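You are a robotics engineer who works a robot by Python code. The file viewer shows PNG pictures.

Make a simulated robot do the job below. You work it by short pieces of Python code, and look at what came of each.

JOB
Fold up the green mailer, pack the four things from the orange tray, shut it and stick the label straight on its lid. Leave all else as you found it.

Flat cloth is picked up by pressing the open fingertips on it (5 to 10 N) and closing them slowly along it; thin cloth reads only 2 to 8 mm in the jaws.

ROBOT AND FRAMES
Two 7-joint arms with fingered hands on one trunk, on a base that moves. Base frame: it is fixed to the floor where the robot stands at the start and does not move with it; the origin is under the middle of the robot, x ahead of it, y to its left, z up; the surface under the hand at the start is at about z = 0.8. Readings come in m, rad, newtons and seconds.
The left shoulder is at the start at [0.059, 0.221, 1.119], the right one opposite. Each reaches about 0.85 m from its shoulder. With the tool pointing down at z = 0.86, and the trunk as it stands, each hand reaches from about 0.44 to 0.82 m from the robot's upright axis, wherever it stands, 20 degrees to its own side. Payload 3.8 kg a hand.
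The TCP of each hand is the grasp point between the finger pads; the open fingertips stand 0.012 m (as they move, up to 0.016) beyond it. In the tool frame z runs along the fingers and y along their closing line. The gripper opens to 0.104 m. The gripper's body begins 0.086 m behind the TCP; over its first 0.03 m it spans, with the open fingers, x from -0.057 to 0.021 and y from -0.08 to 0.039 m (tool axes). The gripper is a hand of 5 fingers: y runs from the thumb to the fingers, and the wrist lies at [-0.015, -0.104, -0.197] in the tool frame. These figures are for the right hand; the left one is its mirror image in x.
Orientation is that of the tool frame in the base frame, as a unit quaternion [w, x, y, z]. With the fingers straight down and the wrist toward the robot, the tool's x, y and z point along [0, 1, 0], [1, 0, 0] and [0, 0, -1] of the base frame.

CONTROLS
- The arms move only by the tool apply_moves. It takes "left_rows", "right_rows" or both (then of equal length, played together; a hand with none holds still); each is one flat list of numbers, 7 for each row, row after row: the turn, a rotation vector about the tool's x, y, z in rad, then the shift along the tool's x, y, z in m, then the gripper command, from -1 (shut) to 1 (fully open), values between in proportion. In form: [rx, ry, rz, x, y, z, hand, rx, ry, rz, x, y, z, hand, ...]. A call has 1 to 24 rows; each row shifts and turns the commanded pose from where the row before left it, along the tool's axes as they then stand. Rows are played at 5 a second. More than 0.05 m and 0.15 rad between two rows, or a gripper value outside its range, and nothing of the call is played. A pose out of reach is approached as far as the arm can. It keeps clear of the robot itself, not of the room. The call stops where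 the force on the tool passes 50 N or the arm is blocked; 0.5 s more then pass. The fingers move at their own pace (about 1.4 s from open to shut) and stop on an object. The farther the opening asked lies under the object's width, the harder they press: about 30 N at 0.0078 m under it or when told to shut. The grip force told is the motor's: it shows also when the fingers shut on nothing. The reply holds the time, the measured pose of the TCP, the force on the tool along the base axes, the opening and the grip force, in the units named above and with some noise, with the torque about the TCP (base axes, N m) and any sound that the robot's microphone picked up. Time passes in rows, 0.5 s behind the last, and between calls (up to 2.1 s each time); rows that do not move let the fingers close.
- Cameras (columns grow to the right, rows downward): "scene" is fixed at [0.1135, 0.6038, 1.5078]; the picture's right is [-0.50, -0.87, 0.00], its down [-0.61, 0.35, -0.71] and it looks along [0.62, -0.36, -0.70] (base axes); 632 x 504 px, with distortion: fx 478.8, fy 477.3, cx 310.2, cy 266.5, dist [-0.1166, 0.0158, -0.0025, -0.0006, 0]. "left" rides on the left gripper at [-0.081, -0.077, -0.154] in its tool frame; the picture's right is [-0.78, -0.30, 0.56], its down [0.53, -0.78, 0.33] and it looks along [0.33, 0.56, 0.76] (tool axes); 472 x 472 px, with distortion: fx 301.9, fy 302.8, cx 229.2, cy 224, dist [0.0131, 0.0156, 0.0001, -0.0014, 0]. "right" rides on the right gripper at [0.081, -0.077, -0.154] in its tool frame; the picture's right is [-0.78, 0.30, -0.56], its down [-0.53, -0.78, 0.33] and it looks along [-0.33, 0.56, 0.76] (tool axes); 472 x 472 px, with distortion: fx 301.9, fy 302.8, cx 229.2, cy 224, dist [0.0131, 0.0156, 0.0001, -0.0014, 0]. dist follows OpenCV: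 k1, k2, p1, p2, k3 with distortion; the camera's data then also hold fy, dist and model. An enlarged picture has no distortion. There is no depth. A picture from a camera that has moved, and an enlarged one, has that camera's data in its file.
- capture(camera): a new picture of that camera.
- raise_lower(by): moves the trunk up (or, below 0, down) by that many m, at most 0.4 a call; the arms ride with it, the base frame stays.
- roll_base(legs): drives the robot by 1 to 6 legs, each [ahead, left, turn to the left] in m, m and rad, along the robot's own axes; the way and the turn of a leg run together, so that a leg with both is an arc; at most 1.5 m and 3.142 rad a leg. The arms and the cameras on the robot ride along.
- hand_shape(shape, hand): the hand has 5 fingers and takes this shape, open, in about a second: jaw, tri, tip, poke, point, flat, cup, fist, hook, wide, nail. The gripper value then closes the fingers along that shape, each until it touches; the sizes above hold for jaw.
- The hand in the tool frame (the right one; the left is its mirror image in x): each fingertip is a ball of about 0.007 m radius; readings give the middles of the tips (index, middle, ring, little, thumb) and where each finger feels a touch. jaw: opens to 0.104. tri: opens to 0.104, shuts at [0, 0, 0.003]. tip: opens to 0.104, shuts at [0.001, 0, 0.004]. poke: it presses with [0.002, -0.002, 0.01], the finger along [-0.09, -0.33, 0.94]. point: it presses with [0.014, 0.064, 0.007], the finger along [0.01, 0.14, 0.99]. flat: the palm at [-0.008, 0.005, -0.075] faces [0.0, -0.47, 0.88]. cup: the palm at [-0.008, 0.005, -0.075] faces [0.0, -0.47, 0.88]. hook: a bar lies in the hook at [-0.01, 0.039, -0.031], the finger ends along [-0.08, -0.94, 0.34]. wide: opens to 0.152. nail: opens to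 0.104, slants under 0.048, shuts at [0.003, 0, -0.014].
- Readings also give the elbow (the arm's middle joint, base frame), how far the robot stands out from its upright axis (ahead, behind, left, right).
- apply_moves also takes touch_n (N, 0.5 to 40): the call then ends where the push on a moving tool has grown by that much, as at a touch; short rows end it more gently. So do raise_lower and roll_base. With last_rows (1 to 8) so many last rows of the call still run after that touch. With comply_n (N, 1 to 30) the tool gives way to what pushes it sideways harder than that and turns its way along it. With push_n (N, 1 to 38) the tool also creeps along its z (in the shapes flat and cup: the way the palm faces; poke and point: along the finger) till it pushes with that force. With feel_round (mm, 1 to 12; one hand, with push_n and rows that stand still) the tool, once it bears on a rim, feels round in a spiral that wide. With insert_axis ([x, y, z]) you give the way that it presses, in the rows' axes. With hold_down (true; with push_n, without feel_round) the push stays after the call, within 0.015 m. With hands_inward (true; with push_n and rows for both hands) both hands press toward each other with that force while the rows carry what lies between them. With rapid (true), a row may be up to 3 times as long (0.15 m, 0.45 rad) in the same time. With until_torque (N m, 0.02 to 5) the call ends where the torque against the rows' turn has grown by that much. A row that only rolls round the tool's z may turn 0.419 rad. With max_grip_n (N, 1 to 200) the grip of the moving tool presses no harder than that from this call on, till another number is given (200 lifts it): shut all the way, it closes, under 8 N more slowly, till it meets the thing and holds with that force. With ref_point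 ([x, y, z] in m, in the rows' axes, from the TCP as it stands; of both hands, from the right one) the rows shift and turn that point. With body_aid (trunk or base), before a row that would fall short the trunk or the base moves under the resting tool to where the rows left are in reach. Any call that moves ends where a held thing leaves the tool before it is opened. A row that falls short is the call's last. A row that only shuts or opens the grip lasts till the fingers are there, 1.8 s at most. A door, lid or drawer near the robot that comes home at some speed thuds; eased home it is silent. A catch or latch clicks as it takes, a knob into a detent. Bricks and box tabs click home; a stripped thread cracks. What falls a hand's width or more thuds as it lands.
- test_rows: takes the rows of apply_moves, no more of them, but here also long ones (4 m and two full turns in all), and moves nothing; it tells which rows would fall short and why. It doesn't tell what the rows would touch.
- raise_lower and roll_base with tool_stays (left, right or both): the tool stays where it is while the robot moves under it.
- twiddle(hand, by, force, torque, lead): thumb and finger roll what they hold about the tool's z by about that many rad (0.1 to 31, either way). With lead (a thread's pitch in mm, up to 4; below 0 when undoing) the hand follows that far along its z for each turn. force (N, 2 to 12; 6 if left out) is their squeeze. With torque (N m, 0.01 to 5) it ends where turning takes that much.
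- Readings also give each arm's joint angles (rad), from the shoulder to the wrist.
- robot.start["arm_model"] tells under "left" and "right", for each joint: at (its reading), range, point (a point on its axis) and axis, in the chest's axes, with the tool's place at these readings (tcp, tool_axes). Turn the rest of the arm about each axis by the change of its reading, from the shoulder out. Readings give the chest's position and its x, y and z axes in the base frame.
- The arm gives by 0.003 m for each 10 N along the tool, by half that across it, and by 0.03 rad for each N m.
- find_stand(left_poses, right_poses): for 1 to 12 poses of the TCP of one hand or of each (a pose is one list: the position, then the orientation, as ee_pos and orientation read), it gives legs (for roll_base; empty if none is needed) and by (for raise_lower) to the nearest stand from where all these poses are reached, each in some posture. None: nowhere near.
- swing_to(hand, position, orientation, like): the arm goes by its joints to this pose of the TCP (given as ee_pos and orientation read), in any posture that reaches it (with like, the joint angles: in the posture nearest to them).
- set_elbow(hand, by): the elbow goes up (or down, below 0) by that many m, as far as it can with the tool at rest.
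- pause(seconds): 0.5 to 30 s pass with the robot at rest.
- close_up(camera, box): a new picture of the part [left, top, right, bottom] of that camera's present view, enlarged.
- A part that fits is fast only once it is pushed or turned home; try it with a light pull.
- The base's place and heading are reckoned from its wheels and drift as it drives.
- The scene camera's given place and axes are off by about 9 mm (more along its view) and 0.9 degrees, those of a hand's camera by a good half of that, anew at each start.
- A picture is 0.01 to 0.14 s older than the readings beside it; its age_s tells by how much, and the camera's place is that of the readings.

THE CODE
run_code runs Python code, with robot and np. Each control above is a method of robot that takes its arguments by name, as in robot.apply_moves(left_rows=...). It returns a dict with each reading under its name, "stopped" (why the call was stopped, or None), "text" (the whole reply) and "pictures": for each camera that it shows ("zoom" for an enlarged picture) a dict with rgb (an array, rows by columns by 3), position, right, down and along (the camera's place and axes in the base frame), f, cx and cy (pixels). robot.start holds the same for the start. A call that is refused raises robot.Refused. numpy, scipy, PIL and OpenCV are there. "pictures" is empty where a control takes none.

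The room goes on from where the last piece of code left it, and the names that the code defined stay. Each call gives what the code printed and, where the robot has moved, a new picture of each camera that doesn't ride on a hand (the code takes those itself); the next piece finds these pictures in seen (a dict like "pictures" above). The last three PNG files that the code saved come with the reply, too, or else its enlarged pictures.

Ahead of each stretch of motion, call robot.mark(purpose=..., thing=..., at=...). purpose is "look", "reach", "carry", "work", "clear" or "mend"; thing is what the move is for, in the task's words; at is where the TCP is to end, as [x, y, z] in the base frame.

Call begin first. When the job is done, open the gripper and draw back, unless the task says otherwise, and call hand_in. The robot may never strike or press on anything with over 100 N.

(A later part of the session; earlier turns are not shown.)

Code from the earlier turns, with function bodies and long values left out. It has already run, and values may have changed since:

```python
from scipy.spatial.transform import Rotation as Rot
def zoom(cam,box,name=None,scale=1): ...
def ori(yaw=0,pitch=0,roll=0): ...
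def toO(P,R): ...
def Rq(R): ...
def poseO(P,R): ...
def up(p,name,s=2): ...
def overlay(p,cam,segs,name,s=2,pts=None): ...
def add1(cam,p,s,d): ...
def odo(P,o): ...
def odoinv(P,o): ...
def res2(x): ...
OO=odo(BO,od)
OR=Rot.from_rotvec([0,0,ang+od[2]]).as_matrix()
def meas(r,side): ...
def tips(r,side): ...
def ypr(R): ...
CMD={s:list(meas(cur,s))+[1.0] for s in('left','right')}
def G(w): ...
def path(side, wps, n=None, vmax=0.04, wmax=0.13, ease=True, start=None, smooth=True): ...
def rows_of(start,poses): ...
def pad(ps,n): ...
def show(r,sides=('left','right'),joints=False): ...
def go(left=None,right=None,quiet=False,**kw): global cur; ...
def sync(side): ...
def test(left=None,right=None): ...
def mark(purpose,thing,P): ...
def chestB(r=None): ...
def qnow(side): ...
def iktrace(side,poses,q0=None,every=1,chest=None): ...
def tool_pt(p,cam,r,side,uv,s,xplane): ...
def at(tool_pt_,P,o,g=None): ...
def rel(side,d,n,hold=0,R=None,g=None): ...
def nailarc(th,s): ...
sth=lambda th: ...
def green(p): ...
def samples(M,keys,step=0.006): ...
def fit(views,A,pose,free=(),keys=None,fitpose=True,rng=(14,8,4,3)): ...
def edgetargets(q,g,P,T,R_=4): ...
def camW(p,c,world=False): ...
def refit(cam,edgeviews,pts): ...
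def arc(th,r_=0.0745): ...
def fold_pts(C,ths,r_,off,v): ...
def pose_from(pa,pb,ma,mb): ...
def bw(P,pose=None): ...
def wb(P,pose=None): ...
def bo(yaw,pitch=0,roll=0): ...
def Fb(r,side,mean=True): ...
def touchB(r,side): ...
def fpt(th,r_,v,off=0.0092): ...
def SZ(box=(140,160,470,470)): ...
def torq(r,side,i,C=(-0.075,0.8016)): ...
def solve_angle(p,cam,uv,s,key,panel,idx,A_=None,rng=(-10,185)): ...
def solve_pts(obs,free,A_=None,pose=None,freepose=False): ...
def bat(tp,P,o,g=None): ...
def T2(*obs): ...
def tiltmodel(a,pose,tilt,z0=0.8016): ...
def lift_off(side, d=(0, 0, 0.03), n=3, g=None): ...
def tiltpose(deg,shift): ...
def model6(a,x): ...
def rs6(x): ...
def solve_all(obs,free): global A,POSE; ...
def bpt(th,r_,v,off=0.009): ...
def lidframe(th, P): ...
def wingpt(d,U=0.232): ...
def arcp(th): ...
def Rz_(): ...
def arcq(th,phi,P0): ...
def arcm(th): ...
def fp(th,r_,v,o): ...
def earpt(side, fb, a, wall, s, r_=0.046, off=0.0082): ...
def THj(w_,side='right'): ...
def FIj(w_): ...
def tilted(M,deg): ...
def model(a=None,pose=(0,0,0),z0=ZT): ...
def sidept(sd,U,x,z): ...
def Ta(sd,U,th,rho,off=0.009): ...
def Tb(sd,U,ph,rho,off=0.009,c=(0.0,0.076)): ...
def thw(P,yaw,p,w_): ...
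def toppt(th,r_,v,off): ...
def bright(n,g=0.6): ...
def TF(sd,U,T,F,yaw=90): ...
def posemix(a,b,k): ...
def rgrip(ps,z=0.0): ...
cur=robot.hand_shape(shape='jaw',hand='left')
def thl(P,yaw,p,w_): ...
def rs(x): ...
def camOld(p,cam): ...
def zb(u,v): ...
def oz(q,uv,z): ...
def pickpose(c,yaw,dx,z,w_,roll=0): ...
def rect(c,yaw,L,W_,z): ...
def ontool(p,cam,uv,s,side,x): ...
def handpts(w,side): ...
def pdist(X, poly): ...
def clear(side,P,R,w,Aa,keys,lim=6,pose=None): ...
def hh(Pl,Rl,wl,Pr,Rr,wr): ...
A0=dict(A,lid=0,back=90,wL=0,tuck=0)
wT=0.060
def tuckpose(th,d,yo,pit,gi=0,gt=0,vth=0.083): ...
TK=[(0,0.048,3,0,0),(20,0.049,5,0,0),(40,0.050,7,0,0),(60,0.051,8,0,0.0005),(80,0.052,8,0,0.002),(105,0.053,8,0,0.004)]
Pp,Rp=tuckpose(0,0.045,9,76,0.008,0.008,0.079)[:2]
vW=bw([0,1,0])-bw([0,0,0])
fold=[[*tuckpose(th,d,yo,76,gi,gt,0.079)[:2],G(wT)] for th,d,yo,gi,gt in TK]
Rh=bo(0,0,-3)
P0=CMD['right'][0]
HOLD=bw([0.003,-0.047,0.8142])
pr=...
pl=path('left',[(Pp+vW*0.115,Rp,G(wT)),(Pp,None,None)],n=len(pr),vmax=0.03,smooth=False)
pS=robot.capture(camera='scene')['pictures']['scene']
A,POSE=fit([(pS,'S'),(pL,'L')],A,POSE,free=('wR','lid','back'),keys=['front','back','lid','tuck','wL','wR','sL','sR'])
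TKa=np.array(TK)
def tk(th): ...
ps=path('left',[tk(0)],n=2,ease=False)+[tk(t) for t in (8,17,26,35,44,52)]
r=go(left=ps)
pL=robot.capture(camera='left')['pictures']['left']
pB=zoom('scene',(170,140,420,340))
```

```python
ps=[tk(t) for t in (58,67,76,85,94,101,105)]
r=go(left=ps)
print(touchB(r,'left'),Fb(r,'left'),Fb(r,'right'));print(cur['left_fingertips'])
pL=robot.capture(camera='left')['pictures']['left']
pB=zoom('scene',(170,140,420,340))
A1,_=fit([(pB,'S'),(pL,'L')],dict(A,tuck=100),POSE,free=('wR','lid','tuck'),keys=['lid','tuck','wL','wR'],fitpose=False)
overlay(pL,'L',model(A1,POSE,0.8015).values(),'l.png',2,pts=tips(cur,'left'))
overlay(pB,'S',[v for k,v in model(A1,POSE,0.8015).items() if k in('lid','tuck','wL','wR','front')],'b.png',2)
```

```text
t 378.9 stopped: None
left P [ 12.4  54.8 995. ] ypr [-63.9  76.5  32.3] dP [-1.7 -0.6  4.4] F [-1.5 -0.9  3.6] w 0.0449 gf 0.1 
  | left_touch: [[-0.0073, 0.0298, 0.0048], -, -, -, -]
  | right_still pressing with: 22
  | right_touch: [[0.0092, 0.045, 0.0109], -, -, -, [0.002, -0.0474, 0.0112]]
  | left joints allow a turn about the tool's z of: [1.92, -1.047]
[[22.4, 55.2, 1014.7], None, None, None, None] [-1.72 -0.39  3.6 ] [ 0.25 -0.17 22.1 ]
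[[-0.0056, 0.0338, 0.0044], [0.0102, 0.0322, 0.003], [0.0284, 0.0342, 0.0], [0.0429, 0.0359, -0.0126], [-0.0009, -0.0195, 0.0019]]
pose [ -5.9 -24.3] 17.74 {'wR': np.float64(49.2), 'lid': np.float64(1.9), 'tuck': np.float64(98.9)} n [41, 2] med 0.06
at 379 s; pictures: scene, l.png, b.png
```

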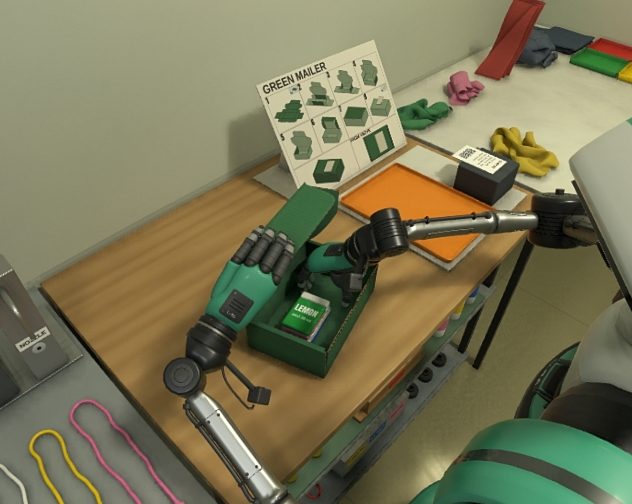

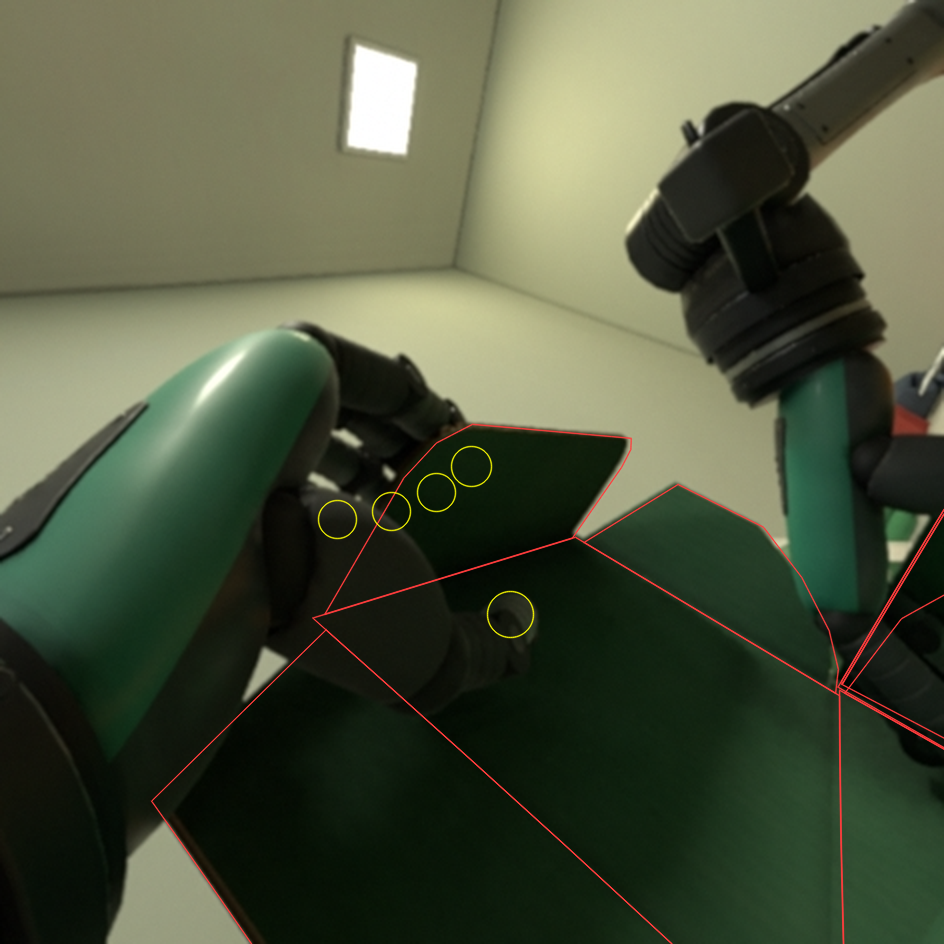

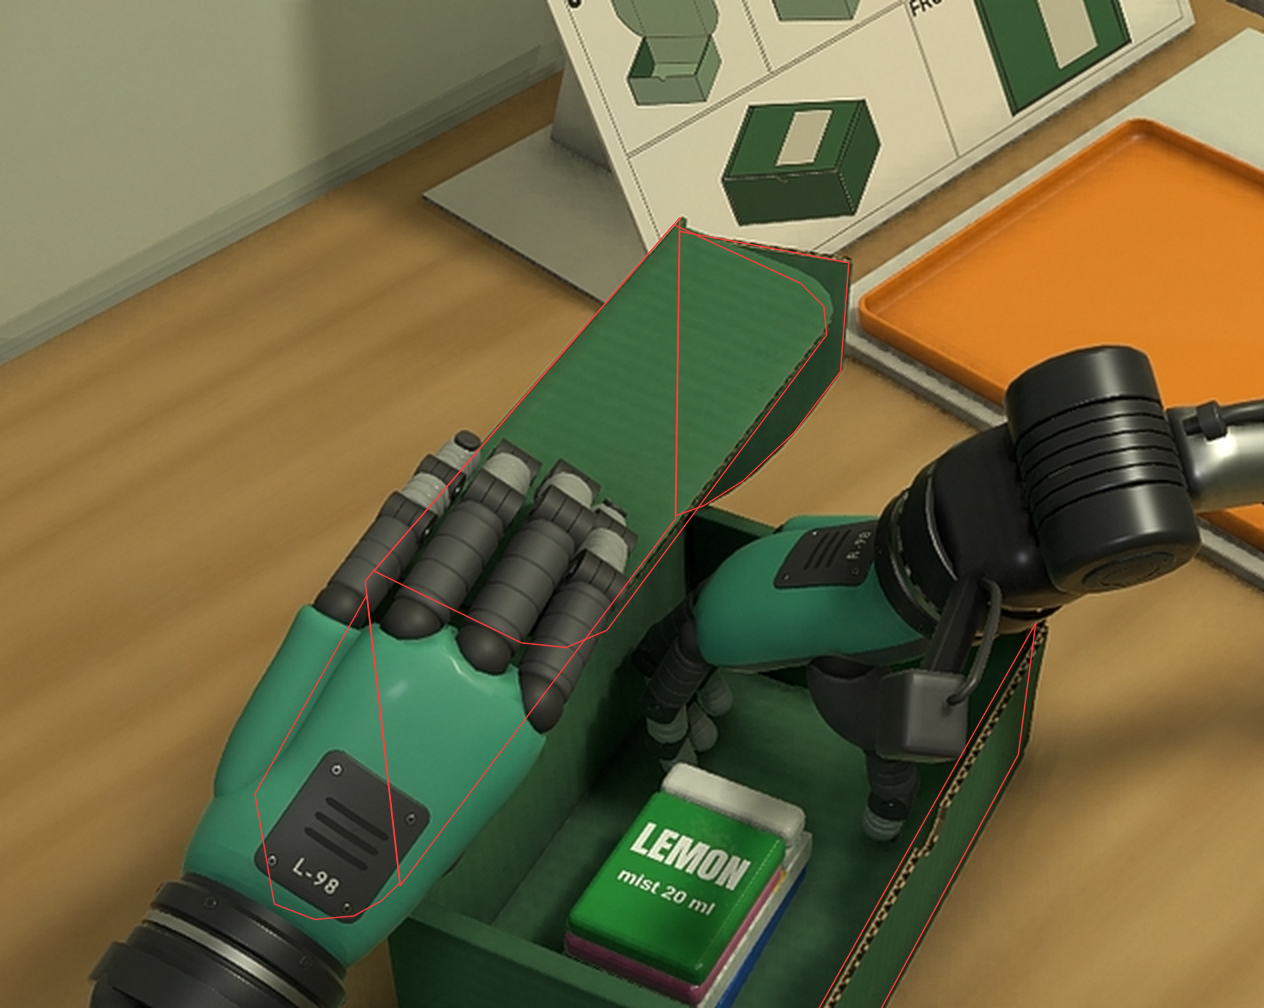

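```python
wW=0.042
def wingpose(psi,d,yo,gap=0,z=0.9395,roll=-88,pit=90):
    t=np.radians(psi);e=np.array([-np.sin(t),np.cos(t),0]);n=np.array([np.cos(t),np.sin(t),0])
    R=ori(-90+yo,pit,roll);T=np.array([0.075,0.1054,z])+e*d+n*(0.0085+gap)
    P=T-R@handpts(wW,'left')['m0'][0,:3];return [bw(P),bo(-90+yo,pit,roll),G(wW)]
WG=np.array([(0,0.053,2),(30,0.053,2),(60,0.053,6),(90,0.052,12),(120,0.051,20),(160,0.050,30)])
wg=lambda s,gap=0:wingpose(s,np.interp(s,WG[:,0],WG[:,1]),np.interp(s,WG[:,0],WG[:,2]),gap)
for s in (0,30,60,90,120,140,150,160):
    p=wg(s);print(s,np.round(wb(p[0])*1000),clear('left',p[0],p[1],wW,dict(A,tuck=38,wL=s),['lid','tuck','wL','sL','iL'],3),hh(p[0],p[1],wW,*meas(cur,'right'),0.07))
a=tuckpose(70,0.052,8,76,0,0.004,0.085);b=tuckpose(30,0.050,9,78,0.002,0.008,0.112)
w0=wg(0,0.008)
pw=path('left',[(a[0],a[1],G(0.064)),(b[0],b[1],None),(bw([0.073,0.160,1.0]),bo(-84,85,-48),G(0.052)),w0],vmax=0.025)
for p in pw: print(np.round(wb(p[0])*1000),np.round(ypr(p[1])),clear('left',p[0],p[1],(p[2]+1)*0.052,dict(A,tuck=36,wL=0),['lid','wL','tuck'],5)[:3])
fw=[wg(s) for s in range(0,161,10)]
iktrace('left',pw+fw,every=4);test(left=pw+fw)
```

```text
0 [ 55. 161. 950.] [(-2.0, 'i0.0', 'wL'), (-1.2, 'm0.0', 'wL'), (0.6, 'r0.0', 'wL')] (0.124, 't0', 'c0')
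30 [ 27. 159. 950.] [(-1.7, 'i0.0', 'wL'), (-1.0, 'm0.0', 'wL'), (2.5, 'r0.0', 'wL')] (0.105, 't0', 'c0')
60 [  5. 140. 950.] [(-1.0, 'i0.0', 'wL'), (-0.6, 'm0.0', 'wL')] (0.076, 't0', 'c0')
90 [ -6. 112. 950.] [(-0.1, 'i0.0', 'wL'), (-0.0, 'm0.0', 'wL')] (0.045, 't0', 'c0')
120 [ -1.  81. 950.] [(0.6, 'm0.0', 'wL'), (0.8, 'i0.0', 'wL')] (0.022, 't0', 'c0')
140 [  9.  64. 950.] [(0.9, 'm0.0', 'wL'), (1.3, 'i0.0', 'wL')] (0.015, 't1', 'c0')
150 [ 15.  57. 950.] [(1.0, 'm0.0', 'wL'), (1.5, 'i0.0', 'wL'), (2.8, 'm1.0', 'wL')] (0.014, 't1', 'c0')
160 [ 23.  51. 950.] [(0.6, 'm0.6', 'wL'), (0.6, 'm1.0', 'wL'), (1.7, 'i0.0', 'wL')] (0.014, 't1', 'c0')
[  45.   72. 1002.] [-64.  76.  30.] [(-3.8, 'r0.6', 'tuck'), (-3.8, 'r1.0', 'tuck'), (-3.4, 'r2.0', 'tuck')]
[  47.   76. 1019.] [-64.  76.  25.] [(-3.4, 'm0.6', 'tuck'), (-3.4, 'm1.3', 'tuck'), (-1.5, 'r1.4', 'tuck')]
[  51.   83. 1026.] [-64.  77.  18.] [(-5.0, 'm0.0', 'tuck'), (-4.1, 'm1.2', 'tuck'), (2.9, 'i0.6', 'tuck')]
[  54.   90. 1031.] [-64.  77.  11.] [(-8.4, 'i0.6', 'tuck'), (-8.4, 'i1.0', 'tuck'), (4.8, 'm0.0', 'tuck')]
[  58.   98. 1034.] [-63.  78.   4.] [(-1.6, 'i0.0', 'tuck'), (-0.7, 'i1.0', 'tuck')]
[  61.  106. 1035.] [-63.  78.  -3.] []
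[  64.  115. 1034.] [-63.  79. -10.] []
[  66.  126. 1031.] [-63.  80. -17.] []
[  69.  137. 1025.] [-64.  81. -24.] []
[  71.  146. 1018.] [-64.  82. -31.] []
[  73.  154. 1011.] [-65.  83. -37.] []
[  73.  159. 1004.] [-66.  84. -44.] []
[ 72. 160. 997.] [-66.  85. -51.] []
[ 71. 161. 989.] [-66.  85. -58.] []
[ 70. 161. 981.] [-66.  85. -65.] []
[ 68. 161. 972.] [-66.  86. -73.] []
[ 66. 161. 962.] [-67.  86. -80.] []
[ 64. 161. 954.] [-68.  87. -85.] []
[ 63. 161. 950.] [-70.  90. -88.] []
0 [0.015 0.058 1.002] [-64.  76.  30.] e0.000 [ 0.49  0.13  0.03  1.67  1.94 -1.23 -1.78] elb [-0.35  0.26  0.85] wr [-0.04  0.27  0.96] d0.460
4 [0.019 0.087 1.034] [-63.  78.   4.] e0.000 [ 0.46  0.12  0.1   1.75  1.92 -1.09 -1.31] elb [-0.36  0.26  0.85] wr [-0.06  0.29  0.98] d0.443
8 [0.018 0.127 1.025] [-64.  81. -24.] e0.000 [ 0.35  0.11  0.17  1.82  1.9  -0.95 -0.86] elb [-0.39  0.26  0.84] wr [-0.09  0.31  0.95] d0.429
12 [0.014 0.15  0.997] [-66.  85. -51.] e0.000 [ 0.21  0.15  0.17  1.9   1.81 -0.77 -0.37] elb [-0.43  0.27  0.83] wr [-0.12  0.31  0.93] d0.410
16 [0.008 0.149 0.962] [-67.  86. -80.] e0.000 [ 0.08  0.33  0.07  2.02  1.52 -0.56  0.37] elb [-0.47  0.32  0.84] wr [-0.15  0.3   0.93] d0.381
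20 [-0.012  0.144  0.95 ] [-70.  90. -88.] e0.000 [-0.01  0.41  0.04  2.11  1.39 -0.5   0.66] elb [-0.49  0.34  0.85] wr [-0.18  0.29  0.93] d0.360
24 [-0.04  0.12  0.95] [-68.  90. -88.] e0.000 [-0.12  0.4  -0.01  2.24  1.15 -0.4   0.84] elb [-0.52  0.33  0.85] wr [-0.21  0.26  0.93] d0.326
28 [-0.045  0.081  0.95 ] [-60.  90. -88.] e0.000 [-0.16  0.21 -0.15  2.31  0.55 -0.38  1.18] elb [-0.54  0.28  0.84] wr [-0.23  0.2   0.93] d0.306
32 [-0.025  0.045  0.95 ] [-50.  90. -88.] e0.000 [-0.12  0.05 -0.33  2.26 -0.28 -0.39  1.75] elb [-0.53  0.23  0.83] wr [-0.23  0.13  0.93] d0.320
35 [0.001 0.031 0.95 ] [-42.  90. -88.] e0.000 [-0.04 -0.04 -0.42  2.15 -0.75 -0.46  2.11] elb [-0.51  0.2   0.83] wr [-0.21  0.09  0.93] d0.347
every row is in reach
left fingertips at the last pose, as now bent (base frame): [[0.62, 0.41, 0.957], [0.619, 0.407, 0.94], [0.616, 0.41, 0.923], [0.606, 0.418, 0.908], [0.586, 0.341, 0.949]]
at 379 s; pictures: scene
```

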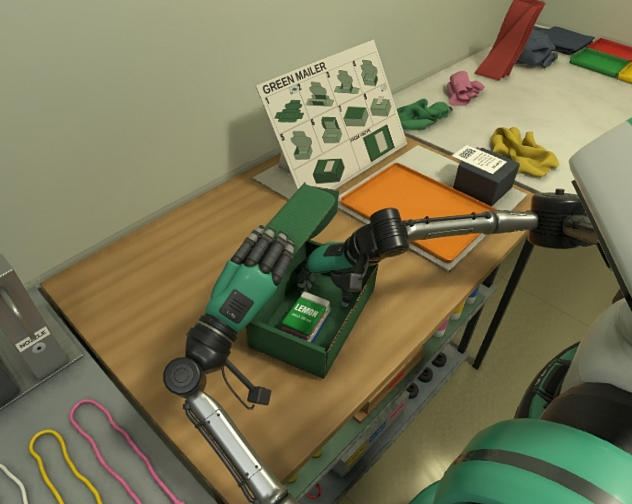

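```python
wW=0.036
def oriT(yaw,pit,roll,tilt):
    return (Rot.from_euler('z',yaw,degrees=True)*Rot.from_euler('y',tilt,degrees=True)).as_matrix()@ori(0,pit,roll)
def wingpose(psi,d,yo,gap=0,z=0.9385,roll=-86,tilt=12):
    t=np.radians(psi);e=np.array([-np.sin(t),np.cos(t),0]);n=np.array([np.cos(t),np.sin(t),0])
    R=oriT(-90+yo,90,roll,tilt);T=np.array([0.075,0.1054,z])+e*d+n*(0.0095+gap)
    P=T-R@handpts(wW,'left')['m0'][0,:3];return [bw(P),oriT(-90+yo+POSE[2],90,roll,tilt),G(wW)]
WG=np.array([(0,0.054,0),(30,0.054,0),(60,0.054,3),(90,0.053,7),(120,0.051,12),(160,0.048,19)])
for s in (0,30,60,90,120,140,150,160):
    p=wg(s);print(s,np.round(wb(p[0])*1000),clear('left',p[0],p[1],wW,dict(A,tuck=38,wL=s),['lid','tuck','wL','sL','iL'],3),hh(p[0],p[1],wW,*meas(cur,'right'),0.07))
w0=wg(0,0.008)
pw=path('left',[(a[0],a[1],G(0.064)),(b[0],b[1],None),(bw([0.073,0.160,1.0]),bo(-85,80,-48),G(0.050)),w0],vmax=0.03,wmax=0.14)
for p in pw[5:]: print(np.round(wb(p[0])*1000),np.round(ypr(p[1])),clear('left',p[0],p[1],(p[2]+1)*0.052,dict(A,tuck=36,wL=0),['lid','wL','tuck'],7)[:3])
fw=[wg(s) for s in range(0,161,10)]
iktrace('left',pw+fw,every=4);test(left=pw+fw)
```

```text
0 [ 59. 161. 949.] [(-1.5, 'i0.0', 'wL'), (-0.2, 'm0.0', 'wL')] (0.13, 't0', 'c0')
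30 [ 31. 159. 949.] [(-3.0, 'i0.0', 'wL'), (-0.0, 'm0.0', 'wL')] (0.11, 't0', 'c0')
60 [  7. 141. 949.] [(-3.3, 'i0.0', 'wL'), (0.4, 'm0.0', 'wL')] (0.082, 't0', 'c0')
90 [ -4. 114. 949.] [(-2.7, 'i0.0', 'wL'), (1.0, 'm0.0', 'wL')] (0.052, 't0', 'c0')
120 [  1.  85. 949.] [(-1.4, 'i0.0', 'wL'), (1.6, 'm0.0', 'wL')] (0.032, 't1', 'c0')
140 [ 11.  69. 949.] [(-0.2, 'i0.0', 'wL'), (1.9, 'm0.0', 'wL'), (2.2, 'm1.0', 'wL')] (0.025, 't0', 'c0')
150 [ 17.  62. 949.] [(-0.3, 'm0.6', 'wL'), (-0.3, 'm1.0', 'wL'), (0.4, 'i0.0', 'wL')] (0.026, 't1', 'c0')
160 [ 25.  57. 949.] [(-2.8, 'm0.6', 'wL'), (-2.8, 'm1.0', 'wL'), (-0.9, 'm2.0', 'wL'), (0.1, 'm1.6', 'lid'), (0.1, 'm2.0', 'lid'), (0.9, 'i0.0', 'wL'), (2.5, 'i1.0', 'wL'), (3.0, 'r0.6', 'wL'), (3.0, 'r1.0', 'wL')] (0.027, 't1', 'c0')
[  63.  112. 1035.] [-64.  78.  -7.] []
[  66.  123. 1032.] [-64.  78. -15.] []
[  69.  135. 1026.] [-65.  78. -23.] []
[  71.  147. 1019.] [-65.  79. -31.] []
[  73.  155. 1010.] [-66.  79. -38.] []
[  73.  160. 1002.] [-67.  80. -46.] []
[ 72. 160. 994.] [-64.  78. -53.] []
[ 71. 161. 985.] [-58.  73. -61.] []
[ 70. 161. 974.] [-50.  65. -67.] []
[ 69. 161. 963.] [-34.  51. -73.] []
[ 67. 161. 953.] [-14.  31. -77.] []
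[ 67. 161. 949.] [ -1.  18. -77.] [(6.5, 'i0.0', 'wL')]
0 [0.015 0.058 1.004] [-64.  76.  29.] e0.000 [ 0.49  0.13  0.03  1.68  1.94 -1.23 -1.77] elb [-0.35  0.26  0.85] wr [-0.04  0.27  0.97] d0.459
4 [0.02  0.092 1.035] [-63.  78.   0.] e0.000 [ 0.45  0.12  0.11  1.76  1.92 -1.07 -1.24] elb [-0.37  0.26  0.85] wr [-0.06  0.29  0.97] d0.441
8 [0.017 0.137 1.019] [-65.  79. -31.] e0.000 [ 0.35  0.14  0.19  1.81  1.86 -0.97 -0.7 ] elb [-0.39  0.27  0.84] wr [-0.09  0.32  0.96] d0.429
12 [0.013 0.15  0.985] [-58.  73. -61.] e0.000 [ 0.2   0.26  0.14  1.95  1.63 -0.77 -0.04] elb [-0.44  0.3   0.84] wr [-0.13  0.32  0.95] d0.399
16 [0.009 0.15  0.949] [ -1.  18. -77.] e0.000 [ 0.13  0.44  0.05  2.07  1.2  -0.7   0.75] elb [-0.46  0.35  0.85] wr [-0.15  0.31  0.97] d0.368
20 [-0.025  0.136  0.949] [ -1.  18. -77.] e0.000 [ 0.    0.48  0.05  2.2   1.14 -0.64  0.82] elb [-0.49  0.36  0.86] wr [-0.18  0.29  0.97] d0.335
24 [-0.044  0.103  0.949] [  3.  18. -77.] e0.000 [-0.07  0.39 -0.03  2.33  0.8  -0.61  1.04] elb [-0.51  0.33  0.85] wr [-0.21  0.25  0.97] d0.302
28 [-0.037  0.064  0.949] [  9.  18. -77.] e0.000 [-0.04  0.28 -0.2   2.35  0.34 -0.62  1.32] elb [-0.5   0.3   0.84] wr [-0.22  0.19  0.97] d0.297
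32 [-0.008  0.04   0.949] [ 16.  18. -77.] e0.000 [ 0.07  0.2  -0.35  2.27 -0.06 -0.66  1.6 ] elb [-0.48  0.27  0.83] wr [-0.21  0.14  0.97] d0.317
33 [0.    0.038 0.949] [ 18.  18. -77.] e0.000 [ 0.09  0.19 -0.37  2.24 -0.14 -0.67  1.66] elb [-0.47  0.27  0.83] wr [-0.2   0.13  0.97] d0.324
every row is in reach
left fingertips at the last pose, as now bent (base frame): [[0.625, 0.41, 0.956], [0.621, 0.41, 0.939], [0.617, 0.416, 0.924], [0.606, 0.428, 0.912], [0.577, 0.35, 0.946]]
at 379 s; pictures: scene
```

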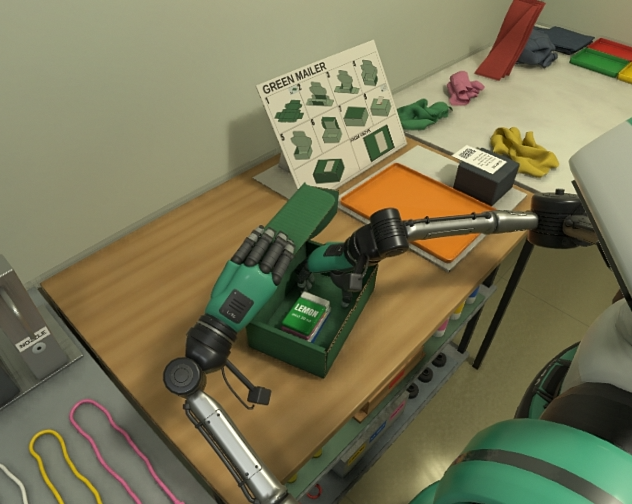

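```python
mark('reach','left wing of the lid',w0[0])
r=go(left=pw)
print(np.round([wb(t)*1000 for t in tips(cur,'left')],1));print(cur['left_joint angles'])
pL=robot.capture(camera='left')['pictures']['left']
pB=zoom('scene',(170,140,420,340))
A1,_=fit([(pB,'S'),(pL,'L')],dict(A,tuck=36),POSE,free=('wR','lid','tuck','wL'),keys=['lid','tuck','wL','wR'],fitpose=False,rng=(25,14,8,4,3))
overlay(pL,'L',model(A1,POSE,0.8015).values(),'l.png',2,pts=tips(cur,'left'))
overlay(pB,'S',[v for k,v in model(A1,POSE,0.8015).items() if k in('lid','tuck','wL','wR','front')],'b.png',2)
```

```text
t 383.1 stopped: None
left P [  8.3 151.  949.8] ypr [  0.5  16.7 -77.5] dP [-0.2  1.3  1.2] F [-0.  -0.1 -0.4] w 0.0363 gf 0.2 
  | right_still pressing with: 22
  | right_touch: [[0.0102, 0.0446, 0.0109], [-0.0073, 0.0412, 0.0123], -, -, [0.0015, -0.0483, 0.0107]]
  | left joints allow a turn about the tool's z of: [0.0, 0.0]
[[ 90.8 157.  956.8]
 [ 93.5 161.6 939.8]
 [ 94.3 167.5 923.2]
 [ 96.9 183.1 911.3]
 [ 42.1 160.5 947.9]]
[0.728, 1.306, -0.929, 2.079, 2.25, 0.126, 0.356]
pose [ -5.9 -24.3] 17.74 {'wR': np.float64(50.0), 'lid': np.float64(-1.6), 'tuck': np.float64(36.3), 'wL': np.float64(1.6)} n [113, 6] med 0.5
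at 383 s; pictures: scene, l.png, b.png
```

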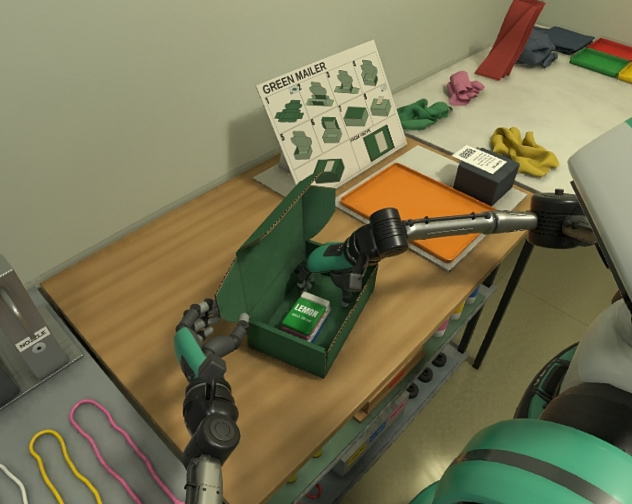

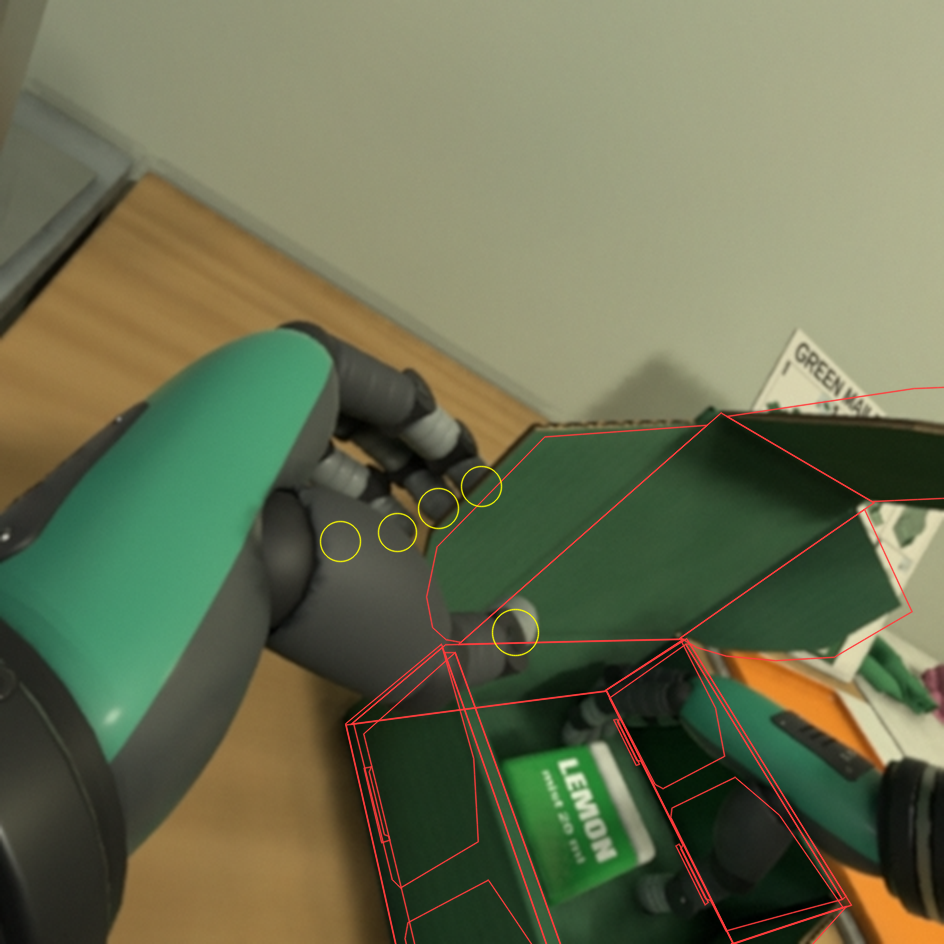

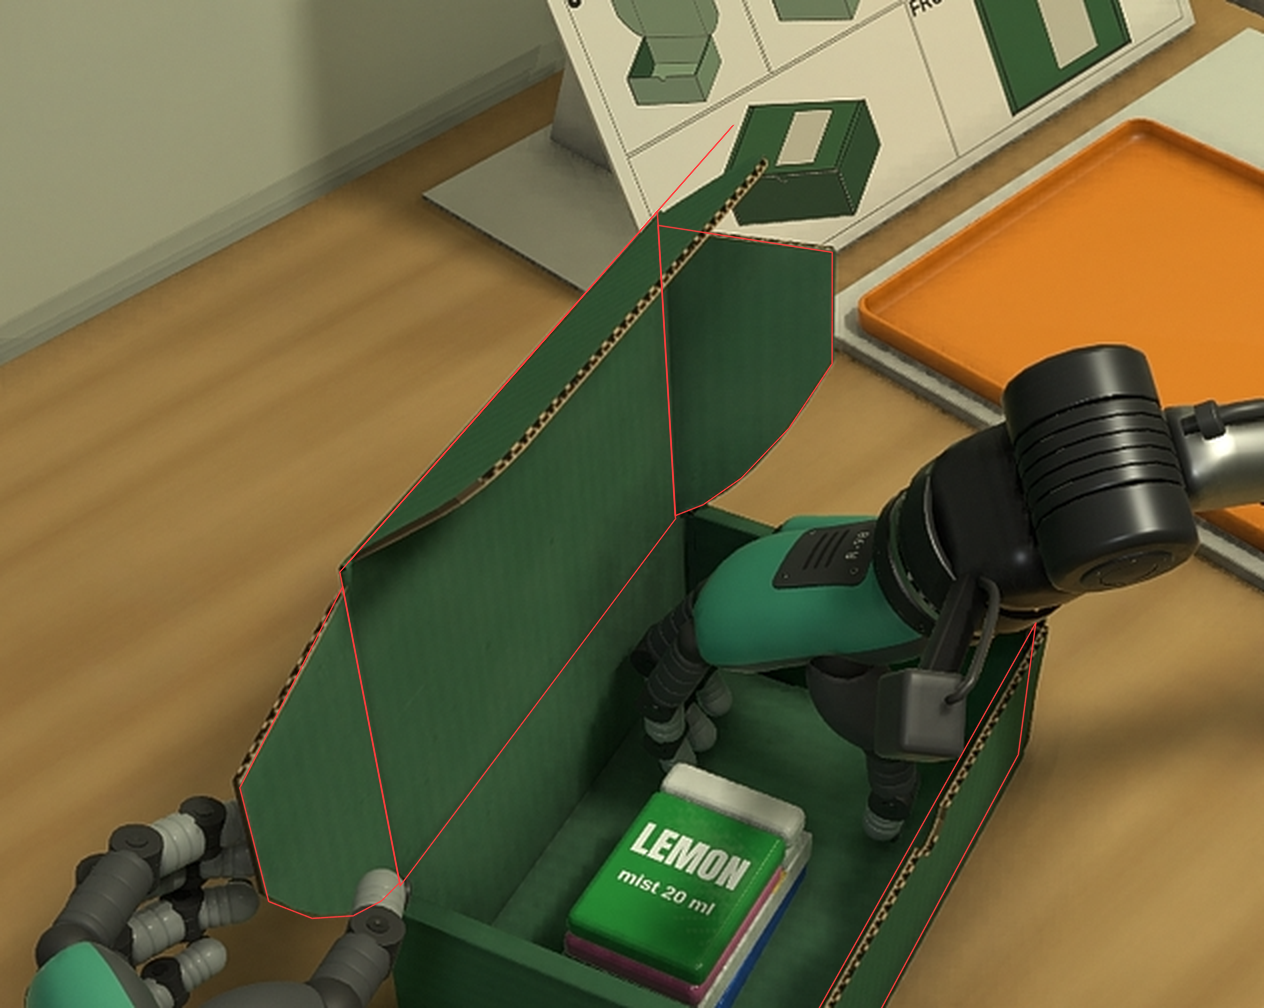

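```python
A1,_=fit([(pB,'S'),(pL,'L')],dict(A1,tuck=53),POSE,free=('tuck',),keys=['tuck'],fitpose=False,rng=(10,6,4,3))
A=dict(A1,wL=0)
print((np.array(cur['left_elbow'])-OO)@OR,(np.array(cur['right_elbow'])-OO)@OR,cur['right_joint angles'])
iktrace('left',fw,every=2);test(left=fw)
```

```text
pose [ -5.9 -24.3] 17.74 {'tuck': np.float64(50.2)} n [53, 0] med 0.5
[-0.4071789   0.49855549  1.0454    ] [-0.26718993 -0.38014259  0.9812    ] [1.103, 0.674, -1.148, 1.883, 0.611, -1.265, 0.792]
0 [0.001 0.147 0.949] [ -1.  18. -77.] e0.000 [ 0.96  1.35 -1.21  2.1   2.07  0.2   0.58] elb [-0.4   0.5   1.06] wr [-0.16  0.3   0.97] d0.360
2 [-0.017  0.141  0.949] [ -1.  18. -77.] e0.000 [ 1.1   1.4  -1.39  2.17  2.08  0.26  0.57] elb [-0.41  0.5   1.08] wr [-0.18  0.3   0.97] d0.343
4 [-0.032  0.129  0.949] [  0.  18. -77.] e0.000 [ 1.17  1.41 -1.49  2.24  2.21  0.34  0.43] elb [-0.41  0.5   1.08] wr [-0.19  0.28  0.97] d0.325
6 [-0.042  0.112  0.949] [  2.  18. -77.] e0.000 [ 1.25  1.38 -1.59  2.3   2.36  0.45  0.27] elb [-0.4   0.5   1.08] wr [-0.21  0.26  0.97] d0.308
8 [-0.045  0.093  0.949] [  5.  18. -77.] e0.000 [ 1.3   1.32 -1.67  2.34  2.48  0.59  0.15] elb [-0.39  0.5   1.07] wr [-0.22  0.23  0.97] d0.297
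10 [-0.041  0.073  0.949] [  8.  18. -77.] e0.000 [ 1.32  1.23 -1.69  2.35  2.57  0.73  0.06] elb [-0.36  0.49  1.06] wr [-0.22  0.2   0.97] d0.295
12 [-0.031  0.057  0.949] [ 11.  18. -77.] e0.000 [ 1.28  1.12 -1.65  2.33  2.64  0.85 -0.02] elb [-0.34  0.47  1.05] wr [-0.22  0.18  0.97] d0.300
14 [-0.017  0.044  0.949] [ 15.  18. -77.] e0.000 [ 1.18  1.03 -1.52  2.29  2.69  0.94 -0.11] elb [-0.33  0.46  1.02] wr [-0.21  0.15  0.97] d0.311
16 [0.    0.038 0.949] [ 18.  18. -77.] e0.000 [ 0.99  0.93 -1.32  2.24  2.72  0.98 -0.25] elb [-0.33  0.44  0.99] wr [-0.2   0.13  0.97] d0.324
every row is in reach
left fingertips at the last pose, as now bent (base frame): [[0.616, 0.397, 0.955], [0.614, 0.402, 0.939], [0.61, 0.406, 0.923], [0.599, 0.417, 0.911], [0.585, 0.36, 0.946]]
at 383 s; pictures: scene
```

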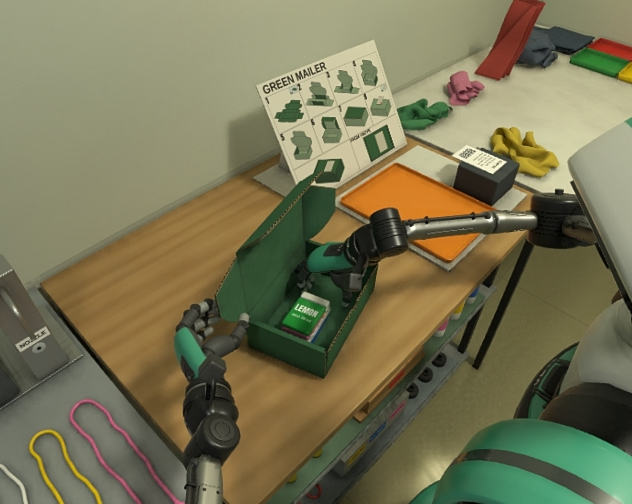

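```python
WG=np.array([(0,0.0535,0),(30,0.053,0),(60,0.053,3),(90,0.053,7),(120,0.051,12),(160,0.048,19)])
mark('work','left wing of the lid',wg(155)[0])
r=go(left=[wg(s) for s in (0,10,21,32,43,54,64)])
print(touchB(r,'left'),Fb(r,'left'),Fb(r,'right'));print(cur['left_joint angles'])
pL=robot.capture(camera='left')['pictures']['left']
pB=zoom('scene',(170,140,420,340))
A1,_=fit([(pB,'S'),(pL,'L')],dict(A,wL=60,lid=4),POSE,free=('lid','wL'),keys=['lid','tuck','wL','wR'],fitpose=False,rng=(25,14,8,4,3))
overlay(pL,'L',model(A1,POSE,0.8015).values(),'l.png',2,pts=tips(cur,'left'))
overlay(pB,'S',[v for k,v in model(A1,POSE,0.8015).items() if k in('lid','tuck','wL','wR','front')],'b.png',2)
```

```text
t 385.0 stopped: None
left P [-42.9 111.1 948.2] ypr [  3.7  17.2 -77.6] dP [-0.6  2.7 -0.4] F [ 1.2  3.  -0.6] w 0.0363 gf 0.0 
  | left_touch: [[-0.0089, 0.0246, 0.0107], -, -, -, -]
  | right_still pressing with: 22
  | right_touch: [[0.0104, 0.0439, 0.0104], [-0.0071, 0.0414, 0.0113], -, -, [0.0011, -0.0496, 0.0118]]
  | left joints allow a turn about the tool's z of: [5.76, -0.175]
[[30.7, 129.2, 956.3], None, None, None, None] [ 2.06  2.47 -0.6 ] [ 0.37  0.36 22.2 ]
[0.756, 1.353, -1.077, 2.316, 2.499, 0.414, 0.066]
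pose [ -5.9 -24.3] 17.74 {'lid': np.float64(9.0), 'wL': np.float64(55.2)} n [141, 17] med 1.48
at 385 s; pictures: scene, l.png, b.png
```

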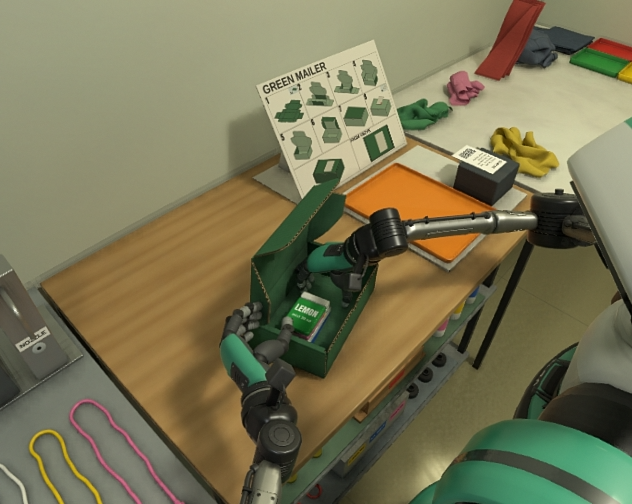

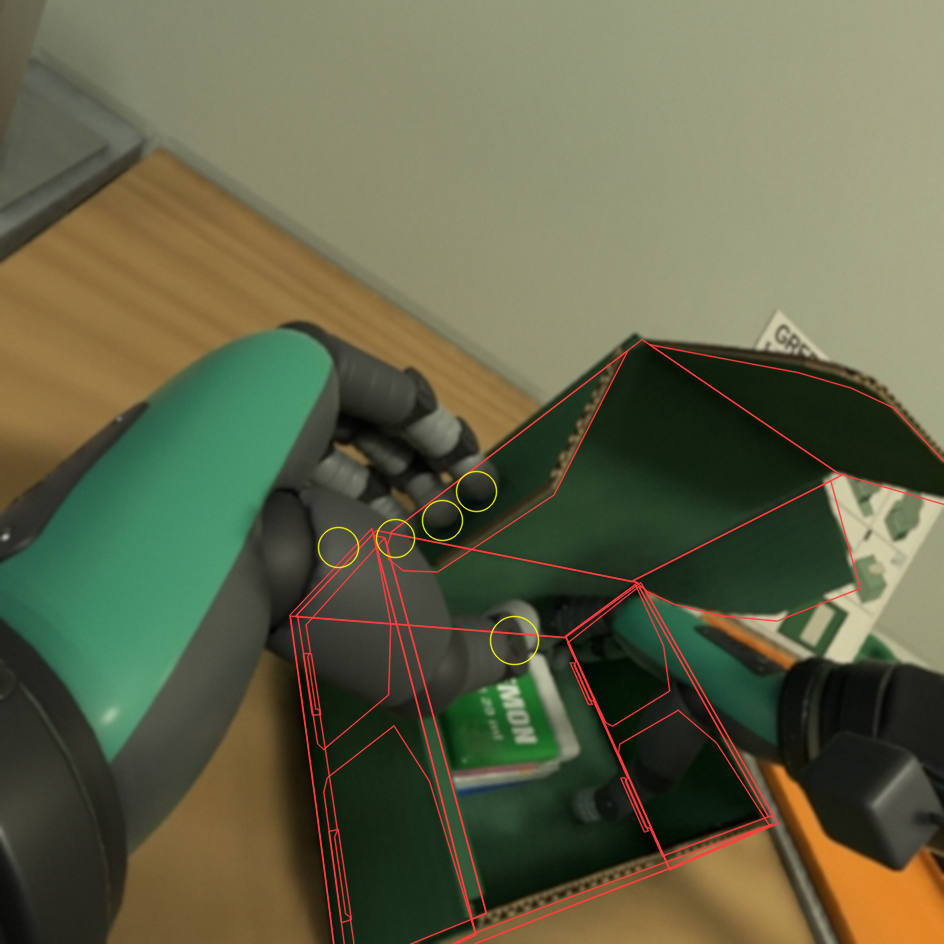

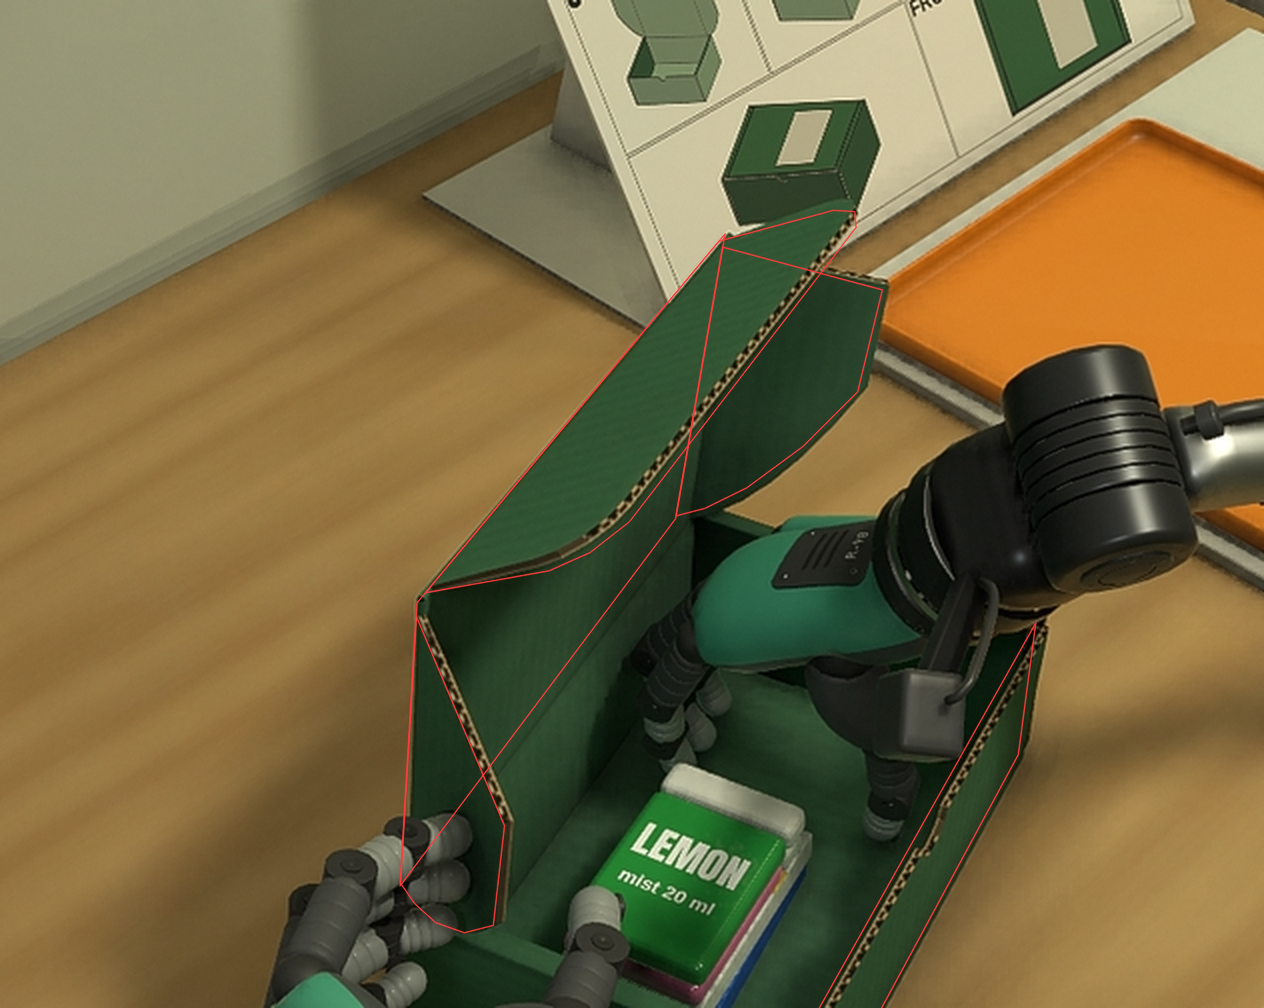

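```python
r=go(left=[wg(s) for s in (74,86,98,110,122,133,143,149)])
print(touchB(r,'left'),Fb(r,'left'),Fb(r,'right'));print(cur['left_joint angles'])
pL=robot.capture(camera='left')['pictures']['left']
pB=zoom('scene',(170,140,420,340))
A1,_=fit([(pB,'S'),(pL,'L')],dict(A,wL=140,lid=-6),POSE,free=('lid',),keys=['lid','tuck','wR'],fitpose=False,rng=(25,14,8,4,3))
overlay(pL,'L',model(A1,POSE,0.8015).values(),'l.png',2,pts=tips(cur,'left'))
overlay(pB,'S',[v for k,v in model(A1,POSE,0.8015).items() if k in('lid','tuck','wL','wR','front')],'b.png',2)
```

```text
t 387.2 stopped: None
left P [-10.   41.6 949.9] ypr [ 18.1  16.4 -77.4] dP [-0.7  1.1  1.3] F [-1.8 -1.1  0.2] w 0.0363 gf 0.1 
  | left_touch: [[-0.0097, 0.0261, 0.0116], [0.0108, 0.0434, -0.0007], -, -, -]
  | right_still pressing with: 22
  | right_touch: [[0.0103, 0.0453, 0.0116], [-0.007, 0.0411, 0.0114], -, -, [0.0015, -0.0481, 0.0108]]
  | left joints allow a turn about the tool's z of: [5.585, 0.0]
[[44.5, 58.4, 958.5], [57.5, 79.2, 942.2], None, None, None] [-2.06 -0.53  0.2 ] [ 1.23  0.37 22.2 ]
[0.859, 0.949, -1.185, 2.281, 2.726, 0.918, -0.318]
pose [ -5.9 -24.3] 17.74 {'lid': np.float64(-1.1)} n [117, 8] med 1.0
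at 387 s; pictures: scene, l.png, b.png
```

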